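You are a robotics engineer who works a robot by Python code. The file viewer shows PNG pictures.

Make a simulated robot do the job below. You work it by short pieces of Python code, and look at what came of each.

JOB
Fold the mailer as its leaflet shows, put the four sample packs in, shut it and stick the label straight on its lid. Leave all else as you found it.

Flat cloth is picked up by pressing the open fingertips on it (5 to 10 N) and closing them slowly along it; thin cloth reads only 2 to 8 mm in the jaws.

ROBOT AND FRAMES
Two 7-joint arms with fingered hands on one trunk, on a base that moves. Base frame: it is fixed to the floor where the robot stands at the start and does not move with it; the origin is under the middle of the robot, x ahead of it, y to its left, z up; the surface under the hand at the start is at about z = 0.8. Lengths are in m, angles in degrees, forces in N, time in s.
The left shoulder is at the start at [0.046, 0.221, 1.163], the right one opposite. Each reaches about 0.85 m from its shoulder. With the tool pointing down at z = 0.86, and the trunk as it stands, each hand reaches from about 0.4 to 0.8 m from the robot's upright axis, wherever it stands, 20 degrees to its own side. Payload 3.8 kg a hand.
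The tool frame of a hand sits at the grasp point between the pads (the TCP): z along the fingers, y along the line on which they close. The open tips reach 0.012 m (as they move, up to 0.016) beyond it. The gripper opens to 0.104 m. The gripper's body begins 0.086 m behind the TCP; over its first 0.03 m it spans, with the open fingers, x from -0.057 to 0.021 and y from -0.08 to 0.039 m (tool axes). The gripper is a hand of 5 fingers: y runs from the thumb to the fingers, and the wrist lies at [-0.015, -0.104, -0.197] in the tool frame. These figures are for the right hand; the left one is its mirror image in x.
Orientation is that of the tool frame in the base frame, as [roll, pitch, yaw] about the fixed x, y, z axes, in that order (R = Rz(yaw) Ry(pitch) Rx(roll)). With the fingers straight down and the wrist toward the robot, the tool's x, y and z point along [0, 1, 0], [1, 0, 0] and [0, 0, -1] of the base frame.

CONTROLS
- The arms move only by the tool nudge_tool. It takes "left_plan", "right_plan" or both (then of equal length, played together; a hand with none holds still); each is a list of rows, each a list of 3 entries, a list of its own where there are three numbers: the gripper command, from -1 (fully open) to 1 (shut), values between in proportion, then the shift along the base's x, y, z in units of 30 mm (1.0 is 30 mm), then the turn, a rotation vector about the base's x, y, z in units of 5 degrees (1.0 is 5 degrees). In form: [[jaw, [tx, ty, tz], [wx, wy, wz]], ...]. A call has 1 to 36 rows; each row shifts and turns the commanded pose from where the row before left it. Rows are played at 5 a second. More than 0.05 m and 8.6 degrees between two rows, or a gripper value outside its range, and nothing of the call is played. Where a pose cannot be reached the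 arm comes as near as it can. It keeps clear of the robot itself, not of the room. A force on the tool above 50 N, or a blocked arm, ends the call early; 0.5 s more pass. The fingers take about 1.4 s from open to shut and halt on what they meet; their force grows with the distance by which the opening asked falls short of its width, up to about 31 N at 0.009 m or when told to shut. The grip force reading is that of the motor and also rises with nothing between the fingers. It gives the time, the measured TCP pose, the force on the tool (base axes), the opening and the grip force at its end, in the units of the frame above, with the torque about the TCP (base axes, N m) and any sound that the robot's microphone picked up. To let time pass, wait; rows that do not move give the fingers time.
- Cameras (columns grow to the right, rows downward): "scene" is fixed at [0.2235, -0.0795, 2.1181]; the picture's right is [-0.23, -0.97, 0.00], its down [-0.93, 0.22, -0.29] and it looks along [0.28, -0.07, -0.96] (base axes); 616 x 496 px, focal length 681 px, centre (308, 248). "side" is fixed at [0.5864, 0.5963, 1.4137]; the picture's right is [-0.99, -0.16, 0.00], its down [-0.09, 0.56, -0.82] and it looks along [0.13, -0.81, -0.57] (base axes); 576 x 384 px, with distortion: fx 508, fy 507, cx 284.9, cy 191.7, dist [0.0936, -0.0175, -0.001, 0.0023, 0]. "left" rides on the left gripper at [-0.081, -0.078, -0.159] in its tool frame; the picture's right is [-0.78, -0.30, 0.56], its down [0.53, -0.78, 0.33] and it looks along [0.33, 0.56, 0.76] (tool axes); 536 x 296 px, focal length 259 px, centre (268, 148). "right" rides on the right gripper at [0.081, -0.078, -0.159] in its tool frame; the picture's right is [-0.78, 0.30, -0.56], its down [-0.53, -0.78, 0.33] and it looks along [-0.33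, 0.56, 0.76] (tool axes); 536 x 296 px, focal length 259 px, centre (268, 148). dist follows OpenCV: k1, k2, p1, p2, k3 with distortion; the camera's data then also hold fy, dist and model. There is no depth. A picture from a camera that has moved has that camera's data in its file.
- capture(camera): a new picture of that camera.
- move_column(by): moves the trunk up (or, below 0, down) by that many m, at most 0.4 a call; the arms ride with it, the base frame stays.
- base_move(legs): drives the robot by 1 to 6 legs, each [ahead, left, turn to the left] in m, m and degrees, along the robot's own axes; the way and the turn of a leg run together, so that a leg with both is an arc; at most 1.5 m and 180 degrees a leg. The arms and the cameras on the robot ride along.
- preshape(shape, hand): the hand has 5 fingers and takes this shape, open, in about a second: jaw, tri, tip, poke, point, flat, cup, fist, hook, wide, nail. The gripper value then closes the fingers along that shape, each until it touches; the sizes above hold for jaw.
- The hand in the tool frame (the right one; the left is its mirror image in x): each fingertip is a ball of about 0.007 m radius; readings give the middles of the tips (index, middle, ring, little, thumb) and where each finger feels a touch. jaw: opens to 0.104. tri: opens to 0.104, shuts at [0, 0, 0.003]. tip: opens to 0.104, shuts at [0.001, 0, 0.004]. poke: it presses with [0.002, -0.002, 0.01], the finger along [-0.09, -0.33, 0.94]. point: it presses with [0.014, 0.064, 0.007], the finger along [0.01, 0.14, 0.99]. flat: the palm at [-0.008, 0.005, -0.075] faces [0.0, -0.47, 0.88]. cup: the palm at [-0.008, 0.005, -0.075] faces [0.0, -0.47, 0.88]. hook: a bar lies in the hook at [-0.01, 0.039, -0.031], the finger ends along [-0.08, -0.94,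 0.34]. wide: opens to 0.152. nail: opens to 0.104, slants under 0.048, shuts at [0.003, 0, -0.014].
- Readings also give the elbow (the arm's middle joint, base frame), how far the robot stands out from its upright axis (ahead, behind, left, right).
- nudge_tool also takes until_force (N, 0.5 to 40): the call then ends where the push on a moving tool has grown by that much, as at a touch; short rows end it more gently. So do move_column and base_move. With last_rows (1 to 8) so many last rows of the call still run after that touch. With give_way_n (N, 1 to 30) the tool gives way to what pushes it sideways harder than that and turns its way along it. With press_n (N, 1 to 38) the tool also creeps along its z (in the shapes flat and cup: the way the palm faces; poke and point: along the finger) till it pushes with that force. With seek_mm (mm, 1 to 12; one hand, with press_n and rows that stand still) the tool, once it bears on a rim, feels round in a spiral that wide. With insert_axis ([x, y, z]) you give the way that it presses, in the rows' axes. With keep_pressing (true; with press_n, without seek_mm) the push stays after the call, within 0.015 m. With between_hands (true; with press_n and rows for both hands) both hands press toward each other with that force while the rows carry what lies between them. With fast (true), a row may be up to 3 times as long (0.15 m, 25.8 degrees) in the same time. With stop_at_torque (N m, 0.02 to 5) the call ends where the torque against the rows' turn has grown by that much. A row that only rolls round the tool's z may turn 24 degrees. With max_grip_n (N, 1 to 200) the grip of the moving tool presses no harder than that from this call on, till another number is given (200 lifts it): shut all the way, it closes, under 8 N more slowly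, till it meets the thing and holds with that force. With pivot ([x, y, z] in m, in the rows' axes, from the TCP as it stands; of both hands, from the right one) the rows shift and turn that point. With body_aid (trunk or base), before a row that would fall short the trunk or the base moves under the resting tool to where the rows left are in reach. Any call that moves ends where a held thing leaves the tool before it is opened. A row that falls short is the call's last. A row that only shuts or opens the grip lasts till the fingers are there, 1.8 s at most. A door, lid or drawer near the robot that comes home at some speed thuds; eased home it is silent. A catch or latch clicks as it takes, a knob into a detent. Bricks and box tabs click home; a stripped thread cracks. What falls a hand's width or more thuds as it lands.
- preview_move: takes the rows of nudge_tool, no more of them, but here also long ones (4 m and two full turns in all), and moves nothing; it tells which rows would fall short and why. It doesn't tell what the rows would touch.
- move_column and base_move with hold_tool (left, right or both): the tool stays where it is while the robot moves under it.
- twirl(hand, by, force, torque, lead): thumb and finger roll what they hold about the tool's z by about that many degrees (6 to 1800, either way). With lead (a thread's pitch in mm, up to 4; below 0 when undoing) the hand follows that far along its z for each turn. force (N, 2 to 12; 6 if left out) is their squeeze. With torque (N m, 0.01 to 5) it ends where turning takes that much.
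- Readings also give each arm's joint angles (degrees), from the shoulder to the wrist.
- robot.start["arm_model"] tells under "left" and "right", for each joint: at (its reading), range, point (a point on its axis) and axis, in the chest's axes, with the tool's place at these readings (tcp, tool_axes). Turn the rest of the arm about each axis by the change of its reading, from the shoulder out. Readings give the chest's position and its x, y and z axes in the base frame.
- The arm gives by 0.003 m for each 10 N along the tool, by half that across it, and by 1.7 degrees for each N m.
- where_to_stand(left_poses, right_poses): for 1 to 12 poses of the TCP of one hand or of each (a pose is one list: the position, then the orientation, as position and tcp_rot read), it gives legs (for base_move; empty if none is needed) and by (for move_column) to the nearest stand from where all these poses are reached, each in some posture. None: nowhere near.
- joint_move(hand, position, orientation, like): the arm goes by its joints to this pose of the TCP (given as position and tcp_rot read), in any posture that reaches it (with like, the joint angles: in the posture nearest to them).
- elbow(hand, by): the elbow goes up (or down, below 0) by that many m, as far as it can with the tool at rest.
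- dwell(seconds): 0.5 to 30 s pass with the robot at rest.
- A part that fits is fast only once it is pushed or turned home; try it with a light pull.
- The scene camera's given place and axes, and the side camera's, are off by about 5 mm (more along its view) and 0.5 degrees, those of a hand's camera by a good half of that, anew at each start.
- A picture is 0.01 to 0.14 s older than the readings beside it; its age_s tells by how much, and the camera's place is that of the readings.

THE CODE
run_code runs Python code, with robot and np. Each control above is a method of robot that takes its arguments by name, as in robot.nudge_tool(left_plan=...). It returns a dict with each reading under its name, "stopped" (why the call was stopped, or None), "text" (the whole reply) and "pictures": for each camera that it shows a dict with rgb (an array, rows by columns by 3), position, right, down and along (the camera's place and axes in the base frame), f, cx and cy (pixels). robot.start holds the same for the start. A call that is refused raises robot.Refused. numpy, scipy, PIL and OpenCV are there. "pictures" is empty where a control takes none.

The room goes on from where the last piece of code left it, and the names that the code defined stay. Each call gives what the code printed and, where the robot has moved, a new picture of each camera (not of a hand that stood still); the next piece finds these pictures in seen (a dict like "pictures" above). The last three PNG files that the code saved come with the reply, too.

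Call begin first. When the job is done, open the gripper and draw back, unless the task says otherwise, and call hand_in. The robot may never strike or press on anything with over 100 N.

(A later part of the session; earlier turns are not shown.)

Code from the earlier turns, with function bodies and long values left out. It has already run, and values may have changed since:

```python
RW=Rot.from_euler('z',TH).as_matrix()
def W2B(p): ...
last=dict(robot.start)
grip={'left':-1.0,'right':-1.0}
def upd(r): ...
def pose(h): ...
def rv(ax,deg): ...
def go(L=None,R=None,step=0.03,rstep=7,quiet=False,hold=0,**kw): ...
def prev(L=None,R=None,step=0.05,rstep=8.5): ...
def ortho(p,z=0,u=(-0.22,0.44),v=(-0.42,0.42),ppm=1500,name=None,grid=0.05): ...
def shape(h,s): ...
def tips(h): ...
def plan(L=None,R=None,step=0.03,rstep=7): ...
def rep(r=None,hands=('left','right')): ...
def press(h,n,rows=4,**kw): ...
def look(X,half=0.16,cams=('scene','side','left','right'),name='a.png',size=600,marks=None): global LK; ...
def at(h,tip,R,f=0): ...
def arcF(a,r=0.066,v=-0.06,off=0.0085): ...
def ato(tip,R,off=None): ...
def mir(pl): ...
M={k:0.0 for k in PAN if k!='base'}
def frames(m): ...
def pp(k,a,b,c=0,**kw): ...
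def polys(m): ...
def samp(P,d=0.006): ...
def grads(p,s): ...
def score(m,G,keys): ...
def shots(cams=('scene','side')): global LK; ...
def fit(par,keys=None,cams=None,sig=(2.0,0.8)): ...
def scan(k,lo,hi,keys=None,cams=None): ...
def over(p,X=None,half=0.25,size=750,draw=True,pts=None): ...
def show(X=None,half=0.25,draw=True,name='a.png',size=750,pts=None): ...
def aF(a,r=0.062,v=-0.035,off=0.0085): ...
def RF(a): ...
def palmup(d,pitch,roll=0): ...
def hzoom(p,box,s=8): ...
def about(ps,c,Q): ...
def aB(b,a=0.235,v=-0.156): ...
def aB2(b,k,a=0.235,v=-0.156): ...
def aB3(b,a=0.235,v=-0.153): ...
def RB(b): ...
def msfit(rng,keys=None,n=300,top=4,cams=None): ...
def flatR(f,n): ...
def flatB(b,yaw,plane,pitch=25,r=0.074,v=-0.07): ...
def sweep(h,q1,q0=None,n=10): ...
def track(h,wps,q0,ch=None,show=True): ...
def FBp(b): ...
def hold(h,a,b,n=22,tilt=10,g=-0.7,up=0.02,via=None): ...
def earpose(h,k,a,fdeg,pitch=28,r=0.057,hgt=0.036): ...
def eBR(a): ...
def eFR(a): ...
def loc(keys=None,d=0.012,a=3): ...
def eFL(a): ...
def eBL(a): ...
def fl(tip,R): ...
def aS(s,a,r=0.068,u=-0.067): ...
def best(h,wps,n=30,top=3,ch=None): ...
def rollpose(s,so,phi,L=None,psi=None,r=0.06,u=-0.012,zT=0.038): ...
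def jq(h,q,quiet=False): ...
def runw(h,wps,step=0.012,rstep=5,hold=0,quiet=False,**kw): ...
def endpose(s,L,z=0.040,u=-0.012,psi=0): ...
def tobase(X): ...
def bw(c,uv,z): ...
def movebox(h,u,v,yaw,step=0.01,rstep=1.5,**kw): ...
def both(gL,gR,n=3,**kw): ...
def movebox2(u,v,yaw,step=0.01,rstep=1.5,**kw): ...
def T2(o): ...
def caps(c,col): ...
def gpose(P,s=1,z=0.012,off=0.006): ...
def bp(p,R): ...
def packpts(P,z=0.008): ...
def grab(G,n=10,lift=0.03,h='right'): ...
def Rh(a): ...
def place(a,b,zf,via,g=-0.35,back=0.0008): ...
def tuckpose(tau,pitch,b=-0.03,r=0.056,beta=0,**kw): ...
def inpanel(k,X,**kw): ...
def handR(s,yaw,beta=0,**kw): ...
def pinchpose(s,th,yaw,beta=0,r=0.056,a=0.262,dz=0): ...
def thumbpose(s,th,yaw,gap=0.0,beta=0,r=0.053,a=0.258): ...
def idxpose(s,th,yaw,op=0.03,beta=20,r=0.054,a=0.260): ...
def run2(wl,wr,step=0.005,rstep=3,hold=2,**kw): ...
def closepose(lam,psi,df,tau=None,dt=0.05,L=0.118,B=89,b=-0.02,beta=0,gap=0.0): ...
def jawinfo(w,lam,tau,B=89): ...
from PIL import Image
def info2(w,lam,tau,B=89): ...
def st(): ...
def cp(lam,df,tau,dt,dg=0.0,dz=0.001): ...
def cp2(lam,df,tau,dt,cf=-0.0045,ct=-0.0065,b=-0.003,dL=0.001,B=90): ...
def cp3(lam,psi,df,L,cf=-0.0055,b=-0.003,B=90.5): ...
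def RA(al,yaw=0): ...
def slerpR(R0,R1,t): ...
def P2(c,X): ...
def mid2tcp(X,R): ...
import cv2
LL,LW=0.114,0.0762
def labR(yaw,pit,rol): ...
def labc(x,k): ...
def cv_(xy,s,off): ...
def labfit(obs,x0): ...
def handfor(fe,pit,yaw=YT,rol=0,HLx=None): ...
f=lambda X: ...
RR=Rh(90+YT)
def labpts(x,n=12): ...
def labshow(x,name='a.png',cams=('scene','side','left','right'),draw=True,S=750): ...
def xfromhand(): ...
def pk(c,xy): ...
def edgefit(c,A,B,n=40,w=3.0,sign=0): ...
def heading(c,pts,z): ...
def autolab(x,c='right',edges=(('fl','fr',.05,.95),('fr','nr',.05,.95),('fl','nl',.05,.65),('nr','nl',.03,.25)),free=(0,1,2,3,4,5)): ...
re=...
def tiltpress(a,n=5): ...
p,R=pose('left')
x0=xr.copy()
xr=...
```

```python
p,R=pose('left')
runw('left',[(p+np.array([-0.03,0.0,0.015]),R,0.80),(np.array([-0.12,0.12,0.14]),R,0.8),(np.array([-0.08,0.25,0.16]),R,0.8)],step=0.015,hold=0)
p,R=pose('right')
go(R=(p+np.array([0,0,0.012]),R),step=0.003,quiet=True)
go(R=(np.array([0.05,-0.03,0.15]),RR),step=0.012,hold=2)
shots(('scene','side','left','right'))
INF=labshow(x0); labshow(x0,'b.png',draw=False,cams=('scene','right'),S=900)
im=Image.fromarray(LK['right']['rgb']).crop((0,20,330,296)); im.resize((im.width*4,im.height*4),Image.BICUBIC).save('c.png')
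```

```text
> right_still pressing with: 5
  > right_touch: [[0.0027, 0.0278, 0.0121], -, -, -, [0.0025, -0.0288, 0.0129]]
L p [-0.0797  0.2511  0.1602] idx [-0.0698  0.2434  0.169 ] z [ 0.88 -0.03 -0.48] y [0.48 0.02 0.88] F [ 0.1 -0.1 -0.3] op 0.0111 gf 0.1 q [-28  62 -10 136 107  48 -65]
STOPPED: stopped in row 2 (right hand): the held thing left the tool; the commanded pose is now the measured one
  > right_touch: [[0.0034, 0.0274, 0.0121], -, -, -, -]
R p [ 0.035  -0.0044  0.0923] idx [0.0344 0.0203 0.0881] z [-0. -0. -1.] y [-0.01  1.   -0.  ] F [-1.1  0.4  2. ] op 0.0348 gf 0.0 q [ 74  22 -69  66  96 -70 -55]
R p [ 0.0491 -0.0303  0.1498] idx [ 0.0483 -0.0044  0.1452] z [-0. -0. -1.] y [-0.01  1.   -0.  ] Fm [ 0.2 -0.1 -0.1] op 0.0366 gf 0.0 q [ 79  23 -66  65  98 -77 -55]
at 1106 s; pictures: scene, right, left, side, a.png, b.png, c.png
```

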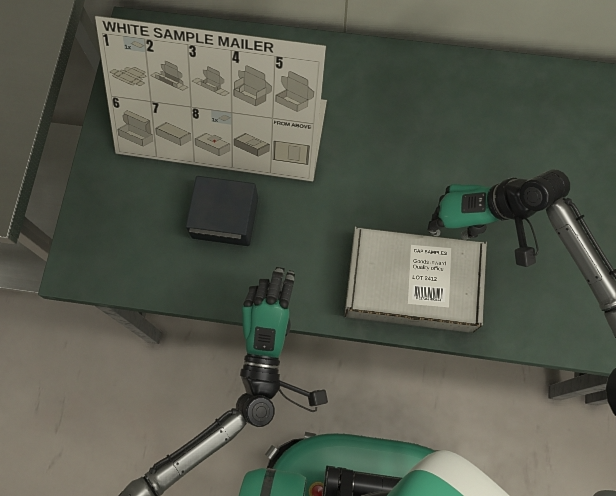

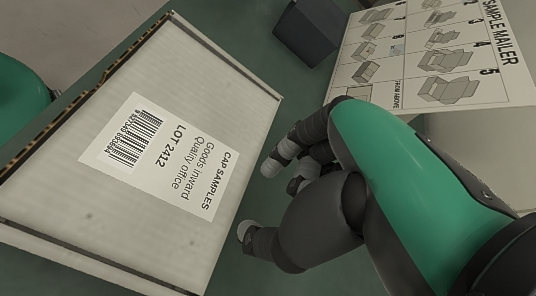

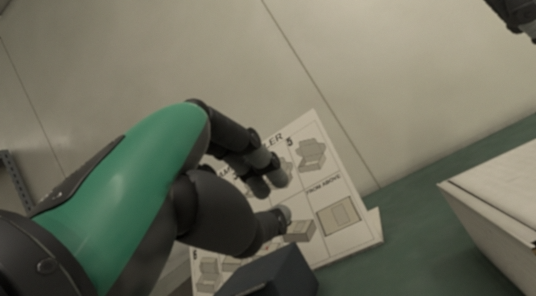

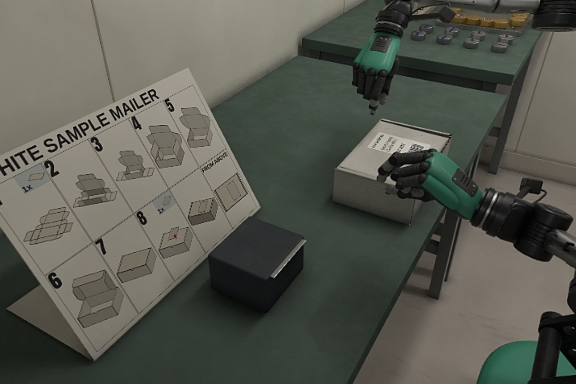

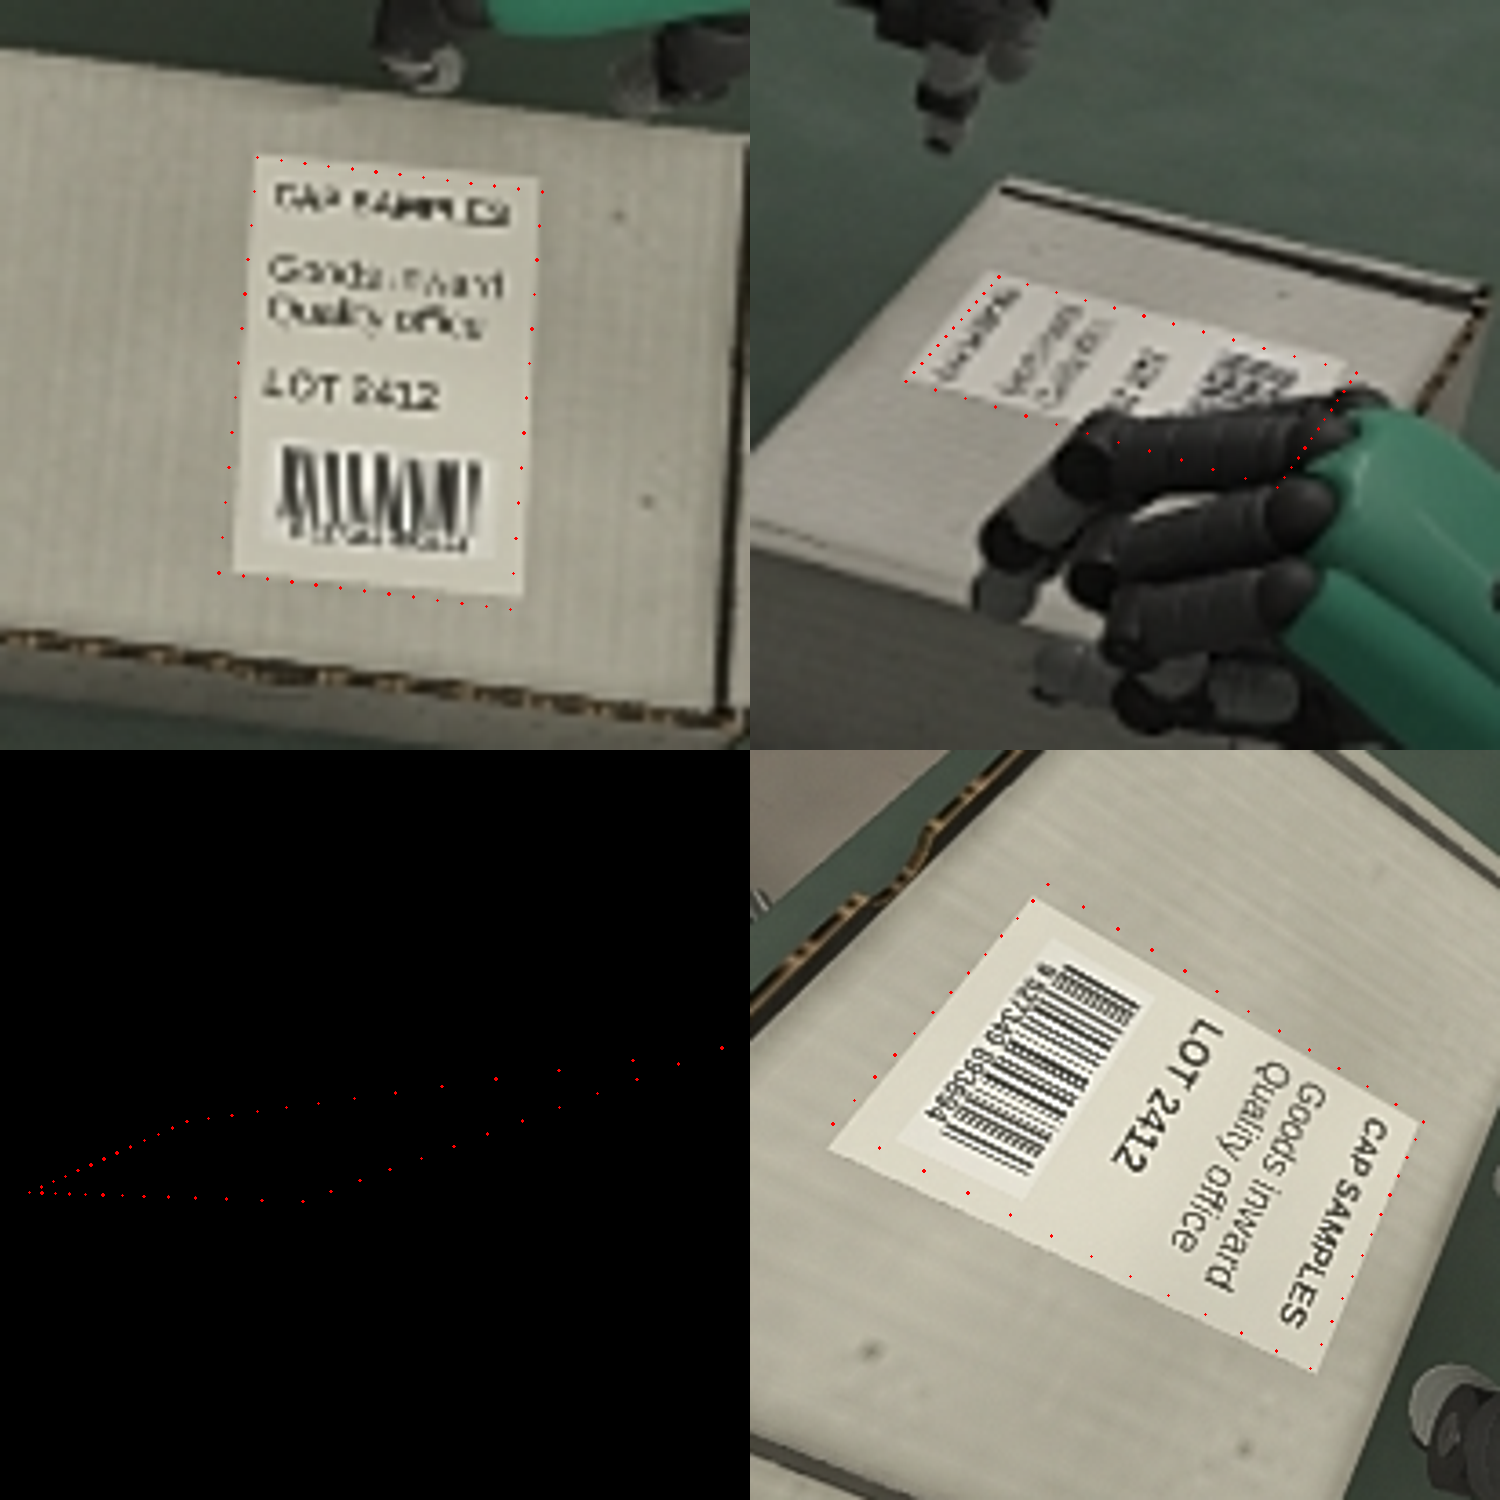

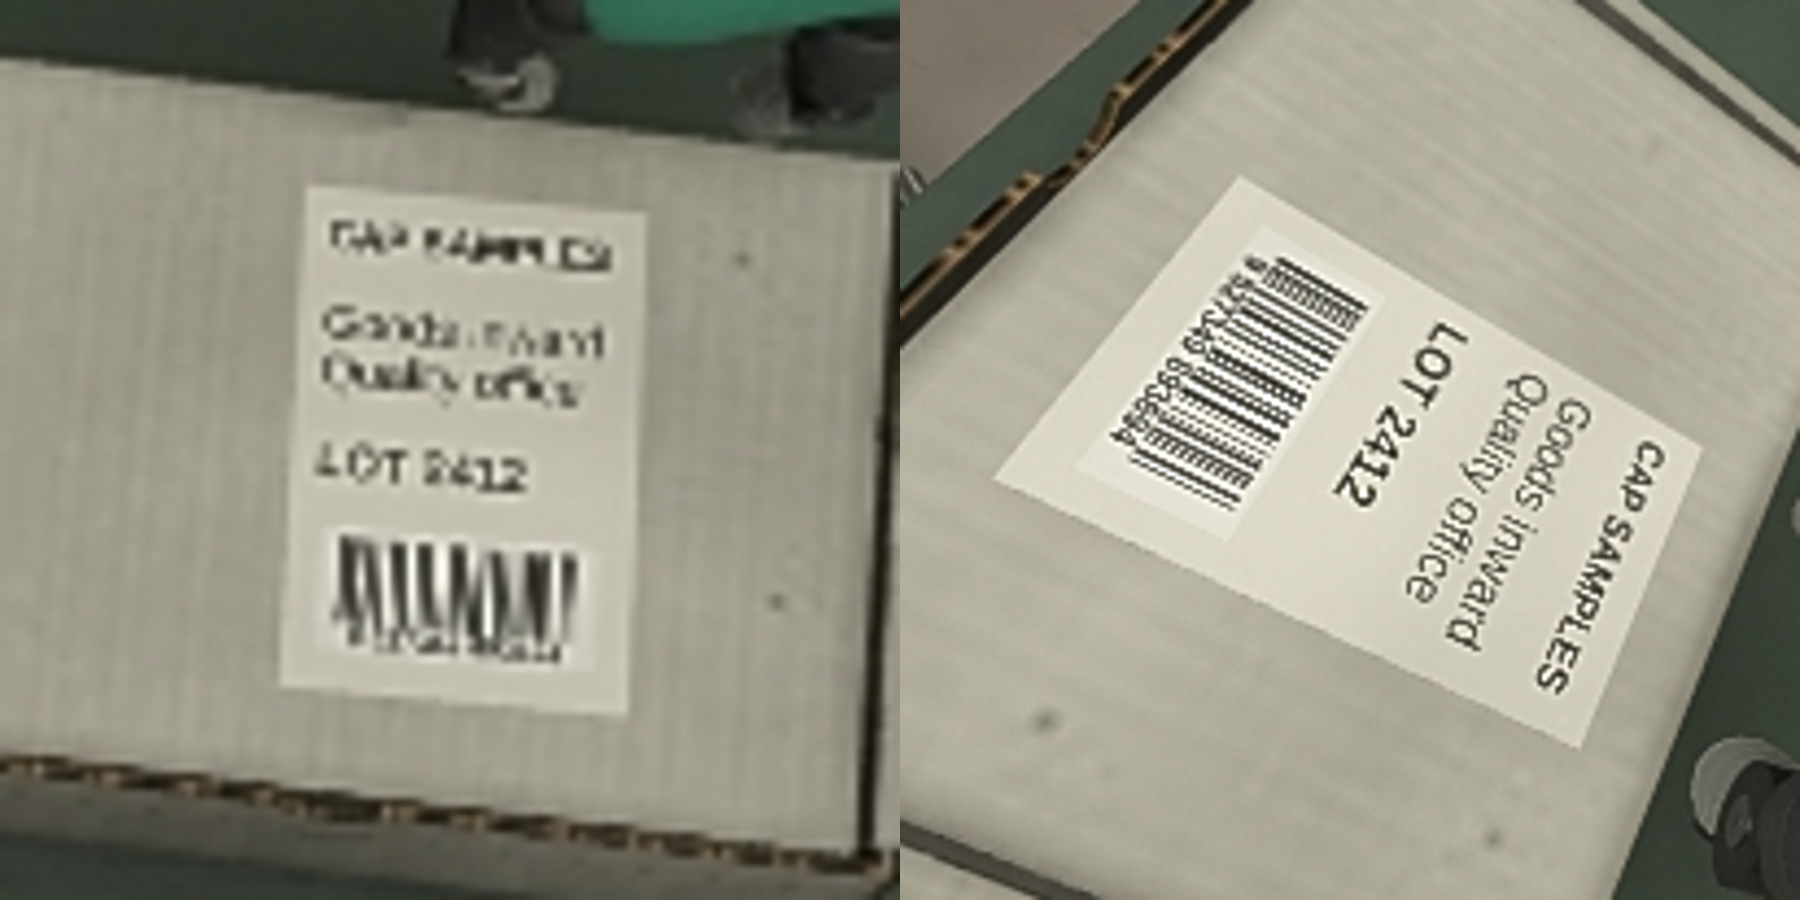

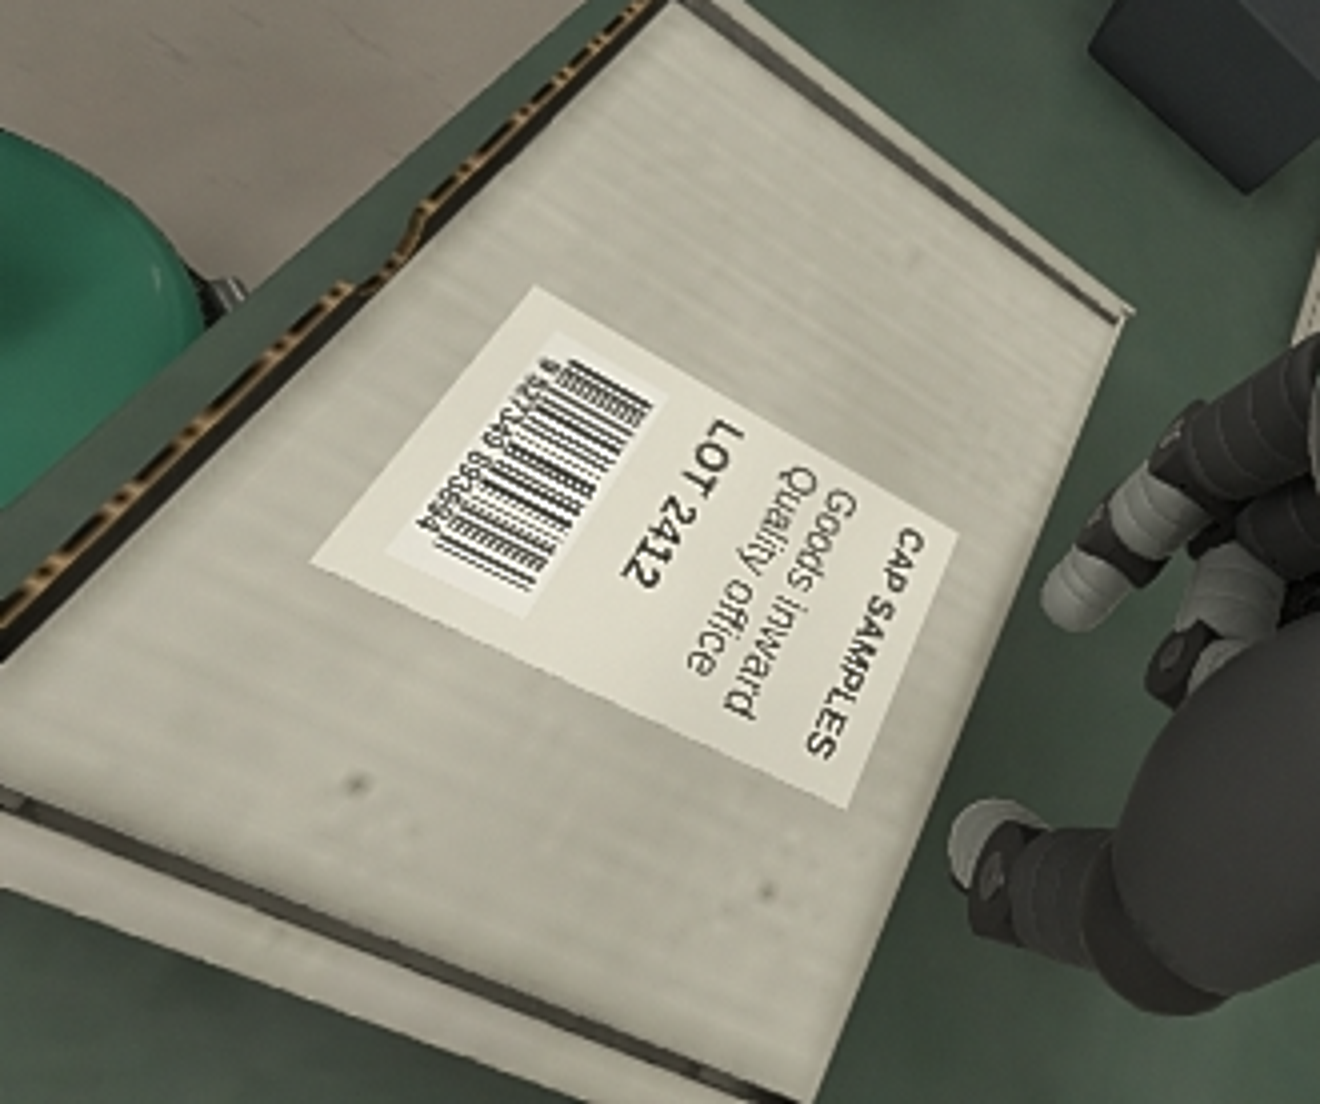

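```python
cs={'nr':(310,561),'nl':(534,285),'fl':(959,535),'fr':(847,809)}
x1=labfit([('right',k,cv_(v,4,(0,20))) for k,v in cs.items()],x0)
x1=autolab(x1,edges=(('fl','fr',.05,.95),('fr','nr',.05,.95),('fl','nl',.05,.95),('nr','nl',.05,.95)))
print('hinge',heading('right',edgefit('right',pp('lid',0.157,-0.09,0),pp('lid',0.157,0.10,0)),0.081))
print('lid edge',heading('right',edgefit('right',pp('lid',0.19,-0.1125,0),pp('lid',0.28,-0.1125,0),w=2.5),0.080))
xs=autolab(x1,c='scene',edges=(('fl','fr',.05,.95),('fr','nr',.05,.95),('fl','nl',.05,.95),('nr','nl',.05,.95)),free=(0,1,3))
Mb=dict(M)
for cams in [('scene',),('right',)]:
    M.update(Mb); fit(['u','v','yaw'],keys=['lid','F','SL','SR','B'],cams=cams)
M.update(Mb)
```

```text
[-0.0136 -0.0085  0.0798  2.7318 -0.9905 -0.9409] res [-0.2  0.1  0.3  0.1 -0.2 -0.3  0.1  0.1]
right [-0.0138 -0.0086  0.0799  2.6513 -1.3249 -0.4236] rms 0.08 [40, 40, 40, 40] far [ 0.0431 -0.0059  0.0812]
hinge (np.float64(0.8), array([0.0625, 0.0171]), 34, np.float64(0.05))
lid edge (np.float64(0.75), array([-0.0229, -0.0991]), 19, np.float64(0.04))
scene [-0.0119 -0.007   0.0799  2.4095 -1.3249 -0.4236] rms 0.17 [40, 40, 40, 40] far [ 0.045  -0.0046  0.0812]
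{'u': -0.0142, 'v': 0.0151, 'yaw': 0.9}
{'u': -0.0148, 'v': 0.0135, 'yaw': 0.8}
at 1106 s; pictures: none, as the robot has not moved
```

```python
go(R=(np.array([-0.03,-0.115,0.14]),RR),step=0.02,quiet=True)
shape('right','flat')
ft=np.array(last['right_fingertips']); print(ft); print(tips('right'), grip)
shots(('scene','side','right'))
```

```text
[[ 0.0119  0.0907 -0.0188]
 [-0.0107  0.0989 -0.013 ]
 [-0.0332  0.0934 -0.0195]
 [-0.0556  0.0681 -0.0291]
 [ 0.0476  0.0523 -0.0456]]
[[-0.0434 -0.0247  0.1591]
 [-0.021  -0.0161  0.1534]
 [ 0.0016 -0.0211  0.16  ]
 [ 0.0245 -0.0459  0.1699]
 [-0.0785 -0.0638  0.1859]] {'left': 0.8, 'right': -1.0}
at 1109 s; pictures: scene, right, side
```

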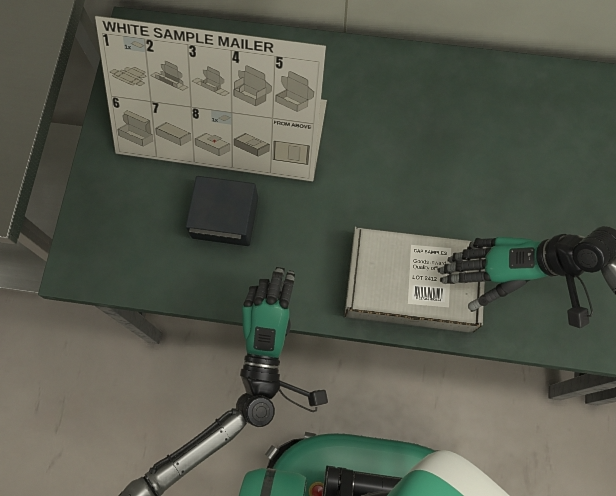

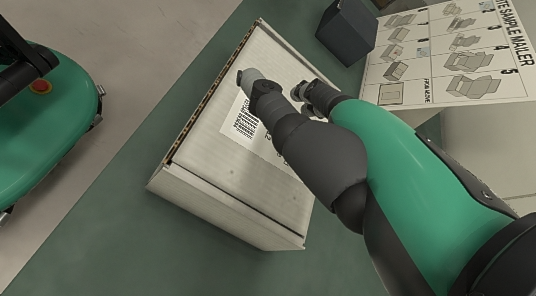

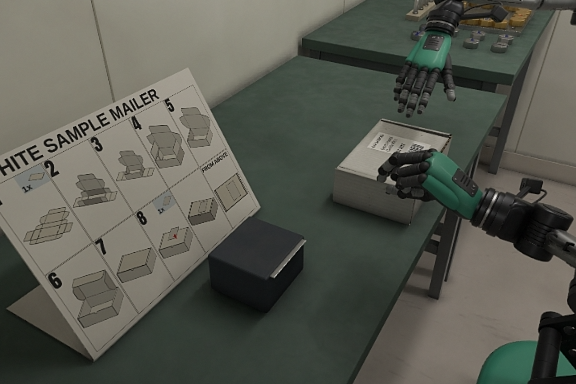

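```python
MF=ft[1].copy()
def mfpose(X,R=RR): return np.array(X)-R@MF
def touching(h='right'): return (h+'_touch') in last['text']
go(R=(mfpose([-0.052,-0.010,0.094]),RR),step=0.01,hold=2)
z=0.094
while z>0.083:
    z-=0.001
    go(R=(mfpose([-0.052,-0.010,z]),RR),step=0.001,hold=2,quiet=True)
    if touching(): break
rep(last,('right',)); print(tips('right')[1])
r=robot.dwell(seconds=0.6); upd(r); rep(r,('right',))
shots(('scene','side','right'))
A0=LK['scene']['rgb'].copy(); S0=LK['side']['rgb'].copy()
```

```text
R p [-0.0624 -0.1075  0.0801] idx [-0.0758 -0.0119  0.1043] z [ 0.    0.01 -1.  ] y [-0.01  1.    0.01] Fm [-0.3  0.6 -0.2] op 0.0 gf 0.0 q [ 64  50 -66  99  98 -66 -52]
R p [-0.0601 -0.1078  0.0721] idx [-0.0736 -0.0124  0.0964] z [ 0.    0.01 -1.  ] y [-0.01  1.    0.01] Fm [ 0.3  0.1 -0.4] op 0.0 gf 0.1 q [ 63  50 -66  98  98 -66 -53]
[-0.051  -0.0018  0.0925]
R p [-0.06  -0.108  0.072] idx [-0.0733 -0.0125  0.0963] z [ 0.    0.01 -1.  ] y [-0.01  1.    0.01] Fm [ 0.1 -0.1  0. ] op 0.0 gf 0.1 q [ 63  50 -66  98  98 -66 -53]
at 1123 s; pictures: scene, right, side
```

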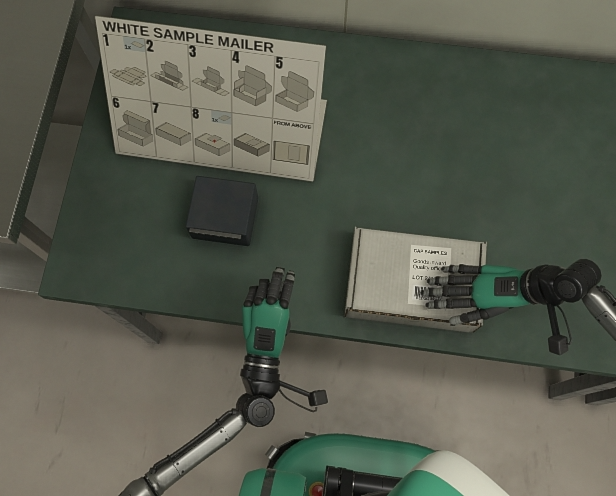

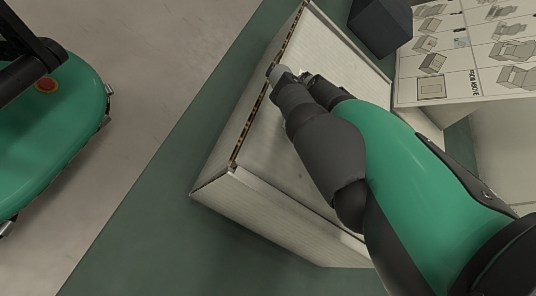

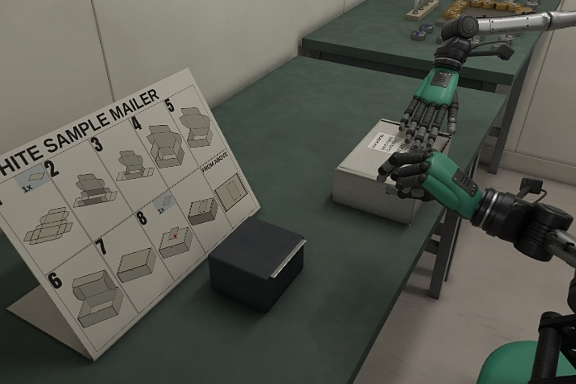

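```python
ft=np.array(last['right_fingertips']); print(ft); MF=ft[1].copy()
go(R=(mfpose([-0.052,-0.008,0.090]),RR),step=0.003,hold=2,quiet=True)
z=0.090
while z>0.081 and not touching():
    z-=0.001
    go(R=(mfpose([-0.052,-0.008,z]),RR),step=0.001,hold=2,quiet=True)
rep(last,('right',)); print(z,tips('right')[1])
r=robot.dwell(seconds=0.6); upd(r); rep(r,('right',))
shots(('scene','side','right'))
A0=LK['scene']['rgb'].copy(); S0=LK['side']['rgb'].copy()
```

```text
[[ 0.0123  0.0958 -0.0237]
 [-0.0104  0.1061 -0.0196]
 [-0.0337  0.0969 -0.0242]
 [-0.0545  0.0749 -0.0368]
 [ 0.0403  0.0562 -0.0471]]
  > right_touch: [-, [-0.0116, 0.1055, -0.0135], -, -, -]
R p [-0.061  -0.1135  0.0642] idx [-0.0746 -0.018   0.0884] z [-0.    0.01 -1.  ] y [-0.01  1.    0.01] Fm [-0.1 -0.3 -0.2] op 0.0 gf 0.1 q [ 62  50 -66  98  98 -65 -54]
0.08499999999999999 [-0.0529 -0.008   0.0851]
  > right_touch: [-, [-0.0111, 0.1062, -0.0131], -, -, -]
R p [-0.061  -0.1132  0.0644] idx [-0.0746 -0.0177  0.0886] z [-0.    0.01 -1.  ] y [-0.01  1.    0.01] Fm [0.1 0.3 0.8] op 0.0 gf 0.1 q [ 62  50 -66  98  98 -65 -54]
at 1130 s; pictures: scene, right, side
```

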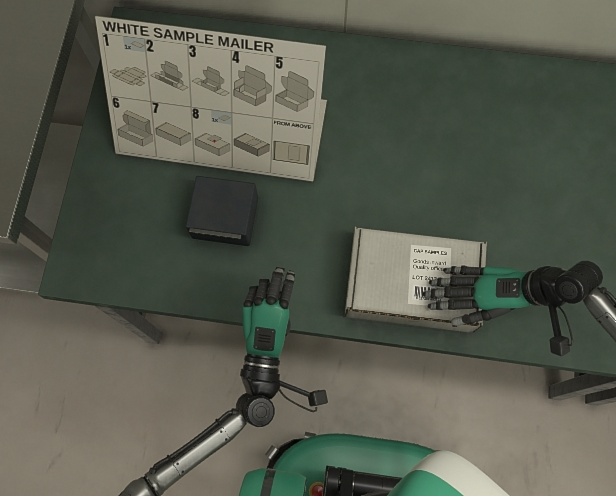

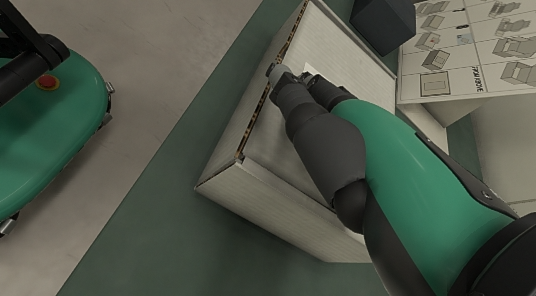

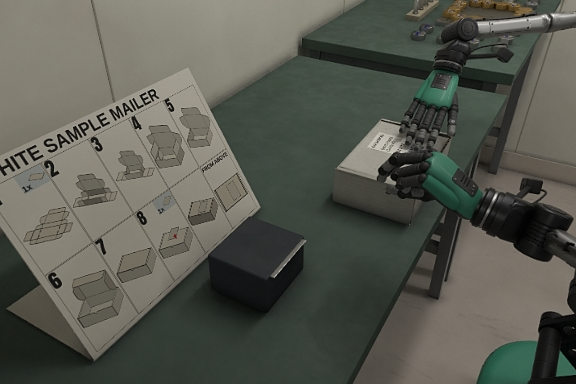

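```python
E2=(('fl','fr',.05,.95),('fl','nl',.05,.95),('nr','nl',.55,.95),('fr','nr',.05,.25))
xa=autolab(xs,c='scene',edges=E2,free=(0,1,3))
X=tips('right')[1].copy(); R2=rv((0,0,1),-1.8)@RR
go(R=(mfpose(X+np.array([0,0.003,-0.0008]),R2),R2),step=0.001,rstep=0.5,hold=4)
print(tips('right')[1]-X)
shots(('scene','side','right'))
xb=autolab(xa,c='scene',edges=E2,free=(0,1,3))
Mb=dict(M); fit(['u','v','yaw'],keys=['lid','F','SL','B'],cams=('scene',)); M.update(Mb)
a=Image.fromarray(A0).crop((335,215,505,340)).resize((850,625),Image.BICUBIC); b=Image.fromarray(LK['scene']['rgb']).crop((335,215,505,340)).resize((850,625),Image.BICUBIC)
d=np.clip(128+3*(np.array(b).astype(int)-np.array(a).astype(int)),0,255).astype(np.uint8)
can=Image.new('RGB',(1700,625)); can.paste(b,(0,0)); can.paste(Image.fromarray(d),(850,0)); can.save('a.png')
```

```text
scene [-0.0118 -0.0071  0.0799  2.602  -1.3249 -0.4236] rms 0.14 [40, 40, 40, 40] far [ 0.0451 -0.0045  0.0812]
  > right_touch: [-, [-0.0107, 0.1072, -0.0129], -, -, -]
R p [-0.0645 -0.1094  0.0655] idx [-0.0748 -0.0134  0.0891] z [-0.01 -0.   -1.  ] y [ 0.02  1.   -0.  ] Fm [ 0.  -0.1  1.4] op 0.0 gf 0.1 q [ 62  51 -66 100  97 -64 -51]
[ 0.0014  0.0051 -0.0011]
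scene [-0.0119 -0.0071  0.0799  2.6501 -1.3249 -0.4236] rms 0.21 [40, 40, 40, 40] far [ 0.0451 -0.0045  0.0812]
{'u': -0.0142, 'v': 0.0156, 'yaw': 0.8}
at 1132 s; pictures: scene, right, side, a.png
```

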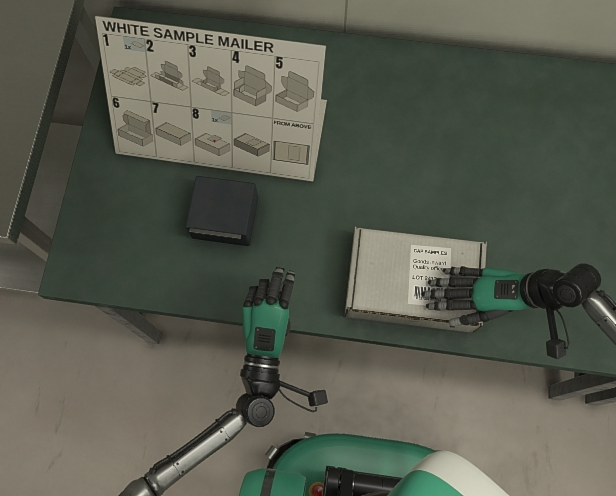

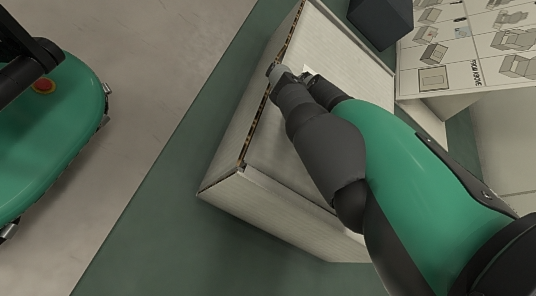

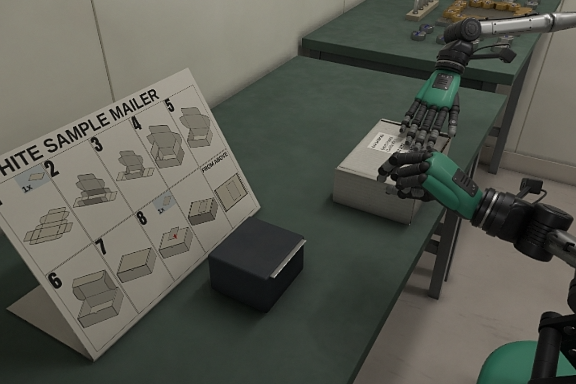

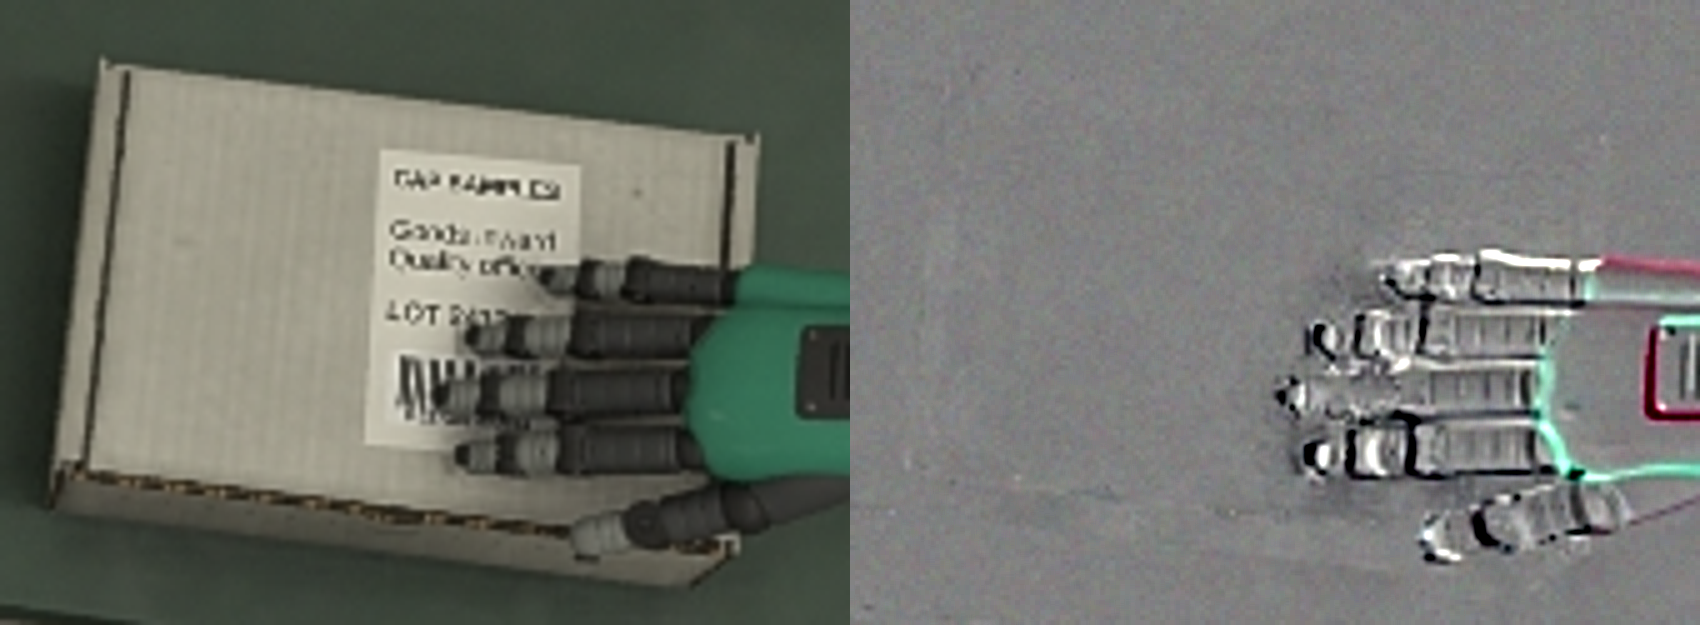

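```python
xL=np.array([-0.0130,-0.0080,0.0799,2.6,-1.3,0])
def labpt(a,b): return xL[:3]+labR(*xL[3:])@np.array([a,b,0])
MF=np.array([-0.0104,0.1061,-0.0196])
def presspt(a,b,n=6):
    X=labpt(a,b)
    go(R=(mfpose(X+np.array([0,0,0.013])),RR),step=0.012,quiet=True)
    go(R=(mfpose(X+np.array([0,0,0.0062])),RR),step=0.003,quiet=True)
    r=robot.nudge_tool(right_plan=[[-1,[0,0,0],[0,0,0]]]*8,press_n=n,insert_axis=[0,0,-1]); upd(r)
    print((a,b),'F',np.round(RW.T@np.array(r['right_mean force']),1),'tip',np.round(tips('right')[1],4),r['stopped'],'heard' in r['text'], re.search(r'right_touch: (.*)',r['text']).group(1) if 'right_touch' in r['text'] else None)
    p,R=pose('right'); go(R=(p+np.array([0,0,0.010]),RR),step=0.004,quiet=True)
p,R=pose('right'); go(R=(p+np.array([0,0,0.008]),R),step=0.004,quiet=True)
presspt(0,0)
presspt(-0.044,0.0)
shots(('scene','side'))
Mb=dict(M); fit(['u','v','yaw'],keys=['lid','F','SL','B'],cams=('scene',)); M.update(Mb)
```

```text
(0, 0) F [-0.1 -0.9  2.9] tip [-0.0104 -0.0065  0.0844] None False [-, [-0.0118, 0.1083, -0.017], [-0.0326, 0.0986, -0.0175], -, -]
(-0.044, 0.0) F [-0.  -1.3  3.4] tip [-0.0575 -0.0102  0.0828] None False [-, [-0.0098, 0.1066, -0.0155], -, -, -]
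{'u': -0.0141, 'v': 0.0155, 'yaw': 0.9}
at 1143 s; pictures: scene, right, side
```

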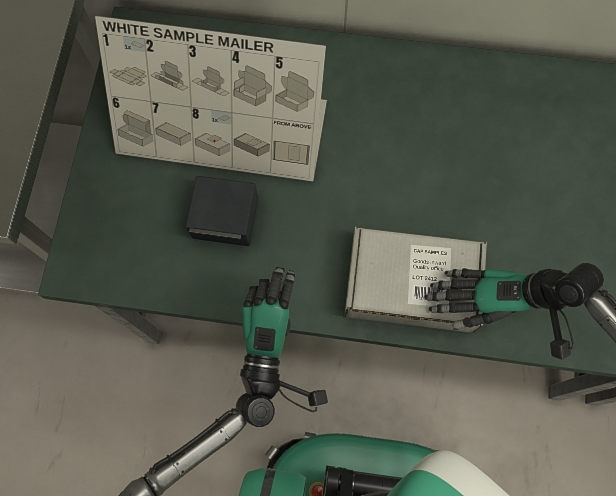

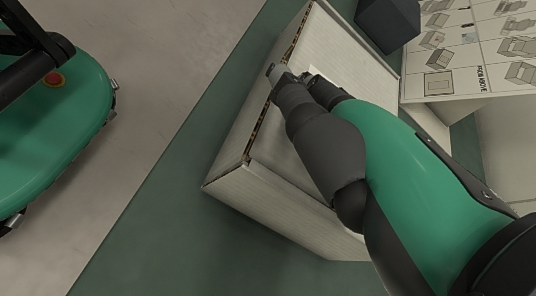

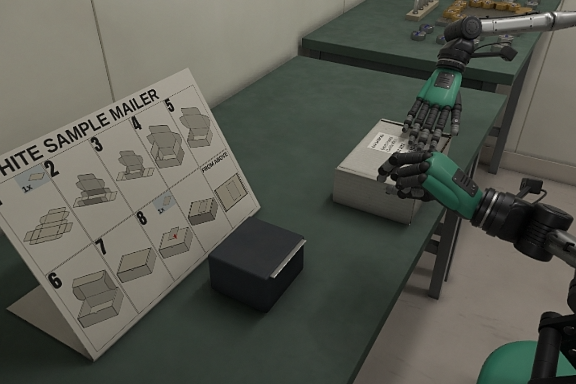

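```python
def presspt(a,b,n=6):
    X=labpt(a,b)
    go(R=(mfpose(X+np.array([0,0,0.012])),RR),step=0.012,quiet=True)
    go(R=(mfpose(X+np.array([0,0,0.0045])),RR),step=0.003,quiet=True)
    r=robot.nudge_tool(right_plan=[[-1,[0,0,0],[0,0,0]]]*15,press_n=n,insert_axis=[0,0,-1]); upd(r)
    print((a,b),'Fm',np.round(RW.T@np.array(r['right_mean force']),1),'F',np.round(RW.T@np.array(r['right_contact_force']),1),'tip',np.round(tips('right')[1],4),r['stopped'],'heard' in r['text'])
    p,R=pose('right'); go(R=(p+np.array([0,0,0.012]),RR),step=0.004,quiet=True)
for a,b in [(-0.044,0.026),(-0.044,-0.025),(0,-0.025),(0,0),(0,0.026),(0.042,0.026),(0.042,0),(0.042,-0.025),(-0.044,0)]:
    presspt(a,b)
p,R=pose('right')
go(R=(p+np.array([0,0,0.06]),RR),step=0.015,quiet=True)
shape('right','jaw')
go(R=(np.array([0.06,-0.04,0.17]),RR),step=0.02,hold=2)
shots(('scene','side','right'))
E4=(('fl','fr',.05,.95),('fr','nr',.05,.95),('fl','nl',.05,.95),('nr','nl',.05,.95))
x2=autolab(x1,edges=E4); autolab(xs,c='scene',edges=E4,free=(0,1,3))
print('hinge',heading('right',edgefit('right',pp('lid',0.157,-0.07,0),pp('lid',0.157,0.10,0)),0.081))
Mb=dict(M); fit(['u','v','yaw','B','lid','F'],keys=['lid','F','SL','SR','B'],cams=('scene','side','right')); M.update(Mb)
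im=Image.fromarray(LK['right']['rgb']).crop((0,20,330,296)); im.resize((im.width*4,im.height*4),Image.BICUBIC).save('c.png')
```

```text
(-0.044, 0.026) Fm [-0.2 -1.   4.1] F [ 0.5 -2.9  6.9] tip [-0.0587  0.0194  0.083 ] None False
(-0.044, -0.025) Fm [ 0.1 -0.6  5.1] F [-0.7  1.7  9.3] tip [-0.0564 -0.0344  0.0824] None False
(0, -0.025) Fm [-0.4 -0.7  4.5] F [-0.6  0.5  6.3] tip [-0.0104 -0.0317  0.0846] None False
(0, 0) Fm [-0.2 -1.   4.6] F [ 0.3 -1.7  5.9] tip [-0.0136 -0.008   0.084 ] None False
(0, 0.026) Fm [ 0.1 -0.5  4.8] F [-0.2  0.8  5.8] tip [-0.0158  0.0223  0.0836] None False
(0.042, 0.026) Fm [-0.2 -0.9  4.5] F [-1.  -1.3  7.4] tip [0.0284 0.0222 0.0853] None False
(0.042, 0) Fm [ 0.1 -0.5  4.7] F [0.4 0.4 7.1] tip [ 0.0307 -0.0038  0.0842] None False
(0.042, -0.025) Fm [-0.2 -1.1  4.4] F [-1.8 -0.5  6. ] tip [ 0.0328 -0.0303  0.0842] None False
(-0.044, 0) Fm [ 0.2 -1.4  4.4] F [ 0.6 -1.5  6.3] tip [-0.0572 -0.007   0.0821] None False
R p [ 0.0612 -0.0406  0.1666] idx [0.0533 0.0183 0.1635] z [ 0. -0. -1.] y [-0.02  1.   -0.  ] Fm [ 0.5 -0.2  0.1] op 0.1002 gf 0.1 q [ 78  21 -58  62  93 -82 -56]
right [-0.0145 -0.0085  0.0816  2.8015 -1.4602 -0.3774] rms 0.08 [40, 40, 40, 40] far [ 0.0425 -0.0057  0.0831]
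scene [-0.0119 -0.0069  0.0799  2.3814 -1.3249 -0.4236] rms 0.17 [40, 40, 40, 40] far [ 0.0451 -0.0046  0.0812]
hinge (np.float64(0.9), array([0.0624, 0.0295]), 38, np.float64(0.06))
{'u': -0.0154, 'v': 0.0139, 'yaw': 0.8, 'B': 89.9, 'lid': 91.4, 'F': 91.5}
at 1208 s; pictures: scene, right, side, c.png
```

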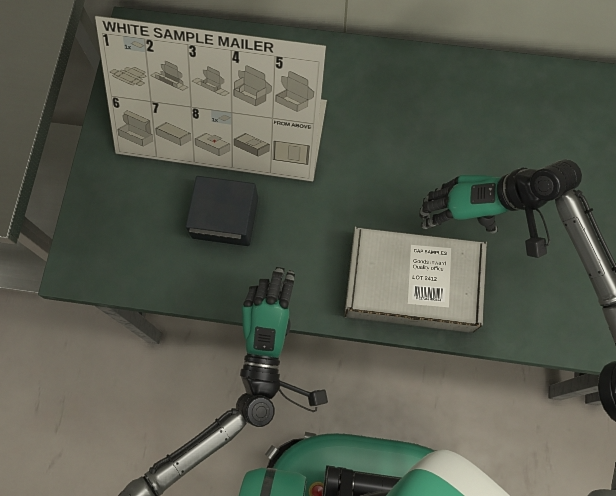

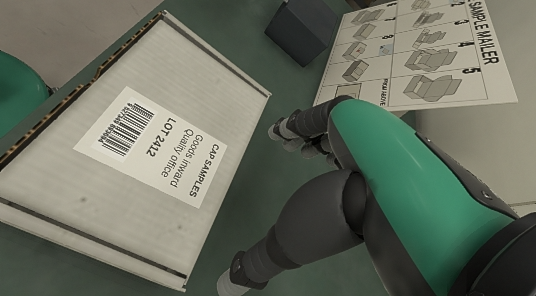

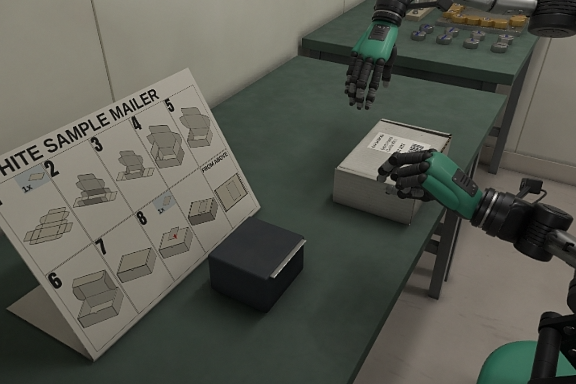

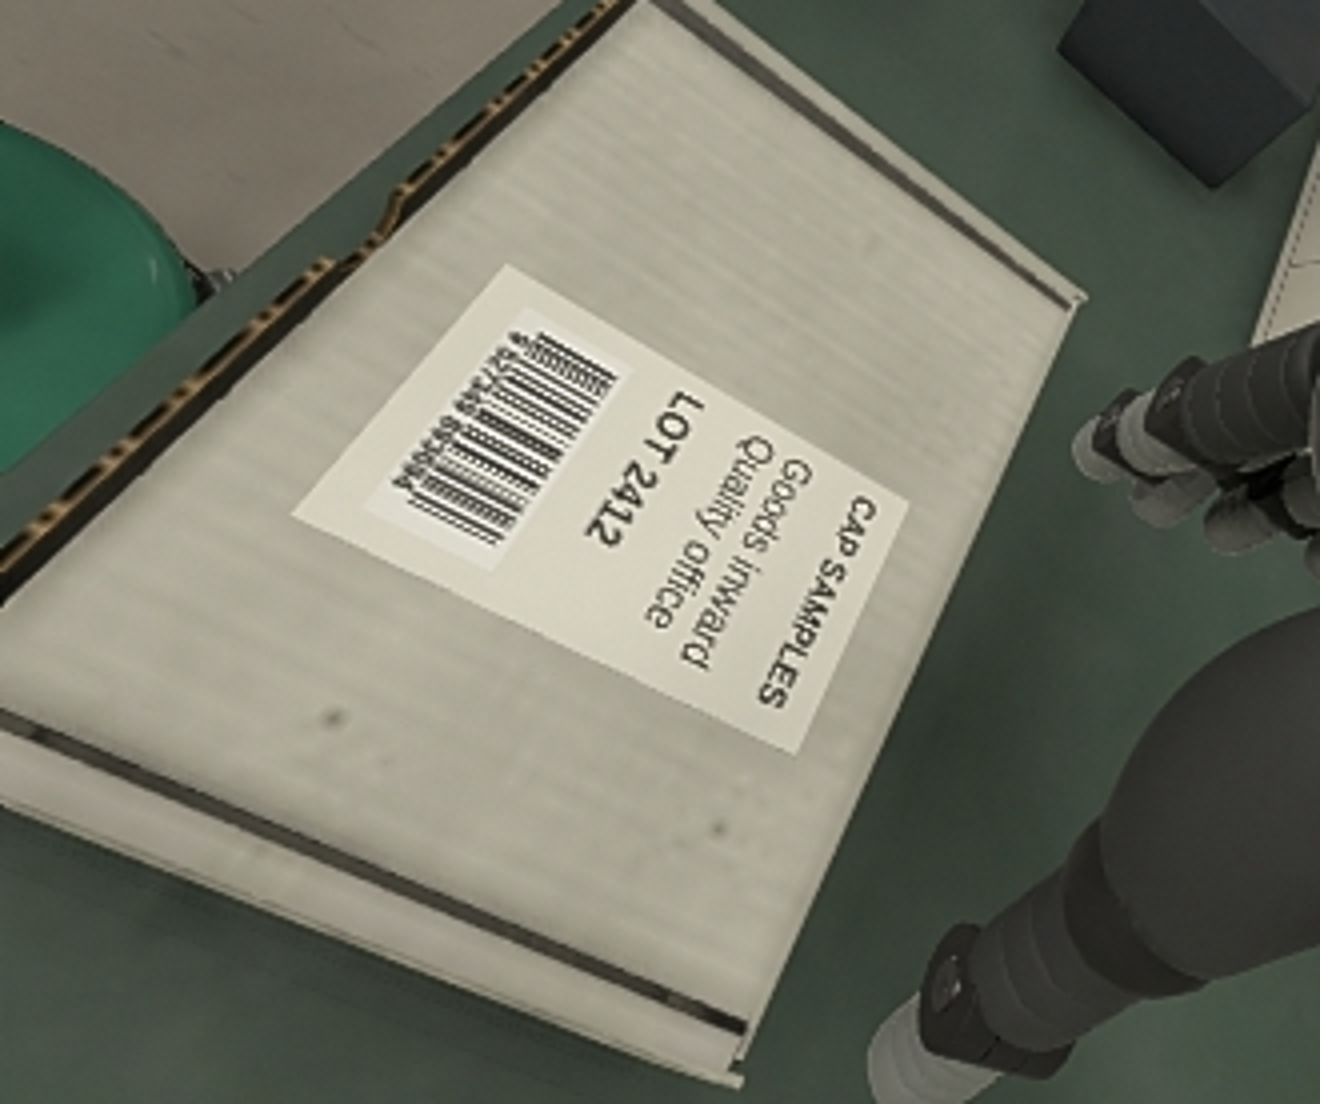

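```python
shape('left','jaw')
pl,Rl=pose('left'); pr,Rr=pose('right')
tl=(np.array([-0.10,0.36,0.25]),RA(50)); tr=(np.array([-0.06,-0.27,0.25]),Rh(40))
a=prev(L=tl,R=tr)
if 'every row is in reach' in a['text']:
    go(L=tl,R=tr,step=0.02,rstep=5,hold=2)
shots(('scene','side')); A1=LK['side']['rgb'].copy()
r=robot.dwell(seconds=10); upd(r); rep(r)
shots(('scene','side'))
print('change in side picture over 10 s (box region):',np.abs(cv2.GaussianBlur(A1,(0,0),1).astype(int)-cv2.GaussianBlur(LK['side']['rgb'],(0,0),1).astype(int))[110:230,325:460].max())
can=Image.new('RGB',(1232,880))
for i,P in enumerate([robot.start['pictures'],LK]):
    can.paste(Image.fromarray(P['scene']['rgb']),(616*i,0)); can.paste(Image.fromarray(P['side']['rgb']),(616*i,496))
can.save('a.png')
o=ortho(LK['scene'],z=0.079,u=(-0.12,0.10),v=(-0.14,0.17),ppm=4000,name='b.png',grid=0.05)
Image.fromarray(LK['side']['rgb']).crop((320,105,470,230)).resize((1200,1000),Image.LANCZOS).save('c.png')
```

```text
left hand would fall short: row 3, 4, 5, 6 (row 3: joint 4 at its end (1 is at the shoulder); short by 0.021 m and 3.0 degrees; the last pose is in reach with the trunk moved by 0.05 m; with body_aid the robot looks for a place from which the rows are in reach)
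left fingertips at the last pose, as now bent (base frame): [[0.585, -0.015, 1.084], [0.593, 0.001, 1.083], [0.592, 0.019, 1.081], [0.586, 0.038, 1.092], [0.504, 0.024, 1.011]]
right fingertips at the last pose, as now bent (base frame): [[0.407, -0.568, 1.049], [0.413, -0.584, 1.048], [0.419, -0.6, 1.052], [0.419, -0.616, 1.07], [0.297, -0.612, 1.051]]
L p [-0.0793  0.251   0.1601] idx [-0.05    0.2464  0.2092] z [ 0.88 -0.02 -0.48] y [0.48 0.02 0.88] Fm [ 0.  0. -0.] op 0.103 gf 0.0 q [-28  62 -10 137 107  48 -66]
R p [ 0.0615 -0.04    0.1671] idx [0.0536 0.019  0.1644] z [ 0.    0.01 -1.  ] y [-0.02  1.    0.01] Fm [-0.1 -0.  -0. ] op 0.1002 gf 0.1 q [ 78  21 -57  62  93 -82 -57]
change in side picture over 10 s (box region): 143
at 1219 s; pictures: scene, left, side, a.png, b.png, c.png
```

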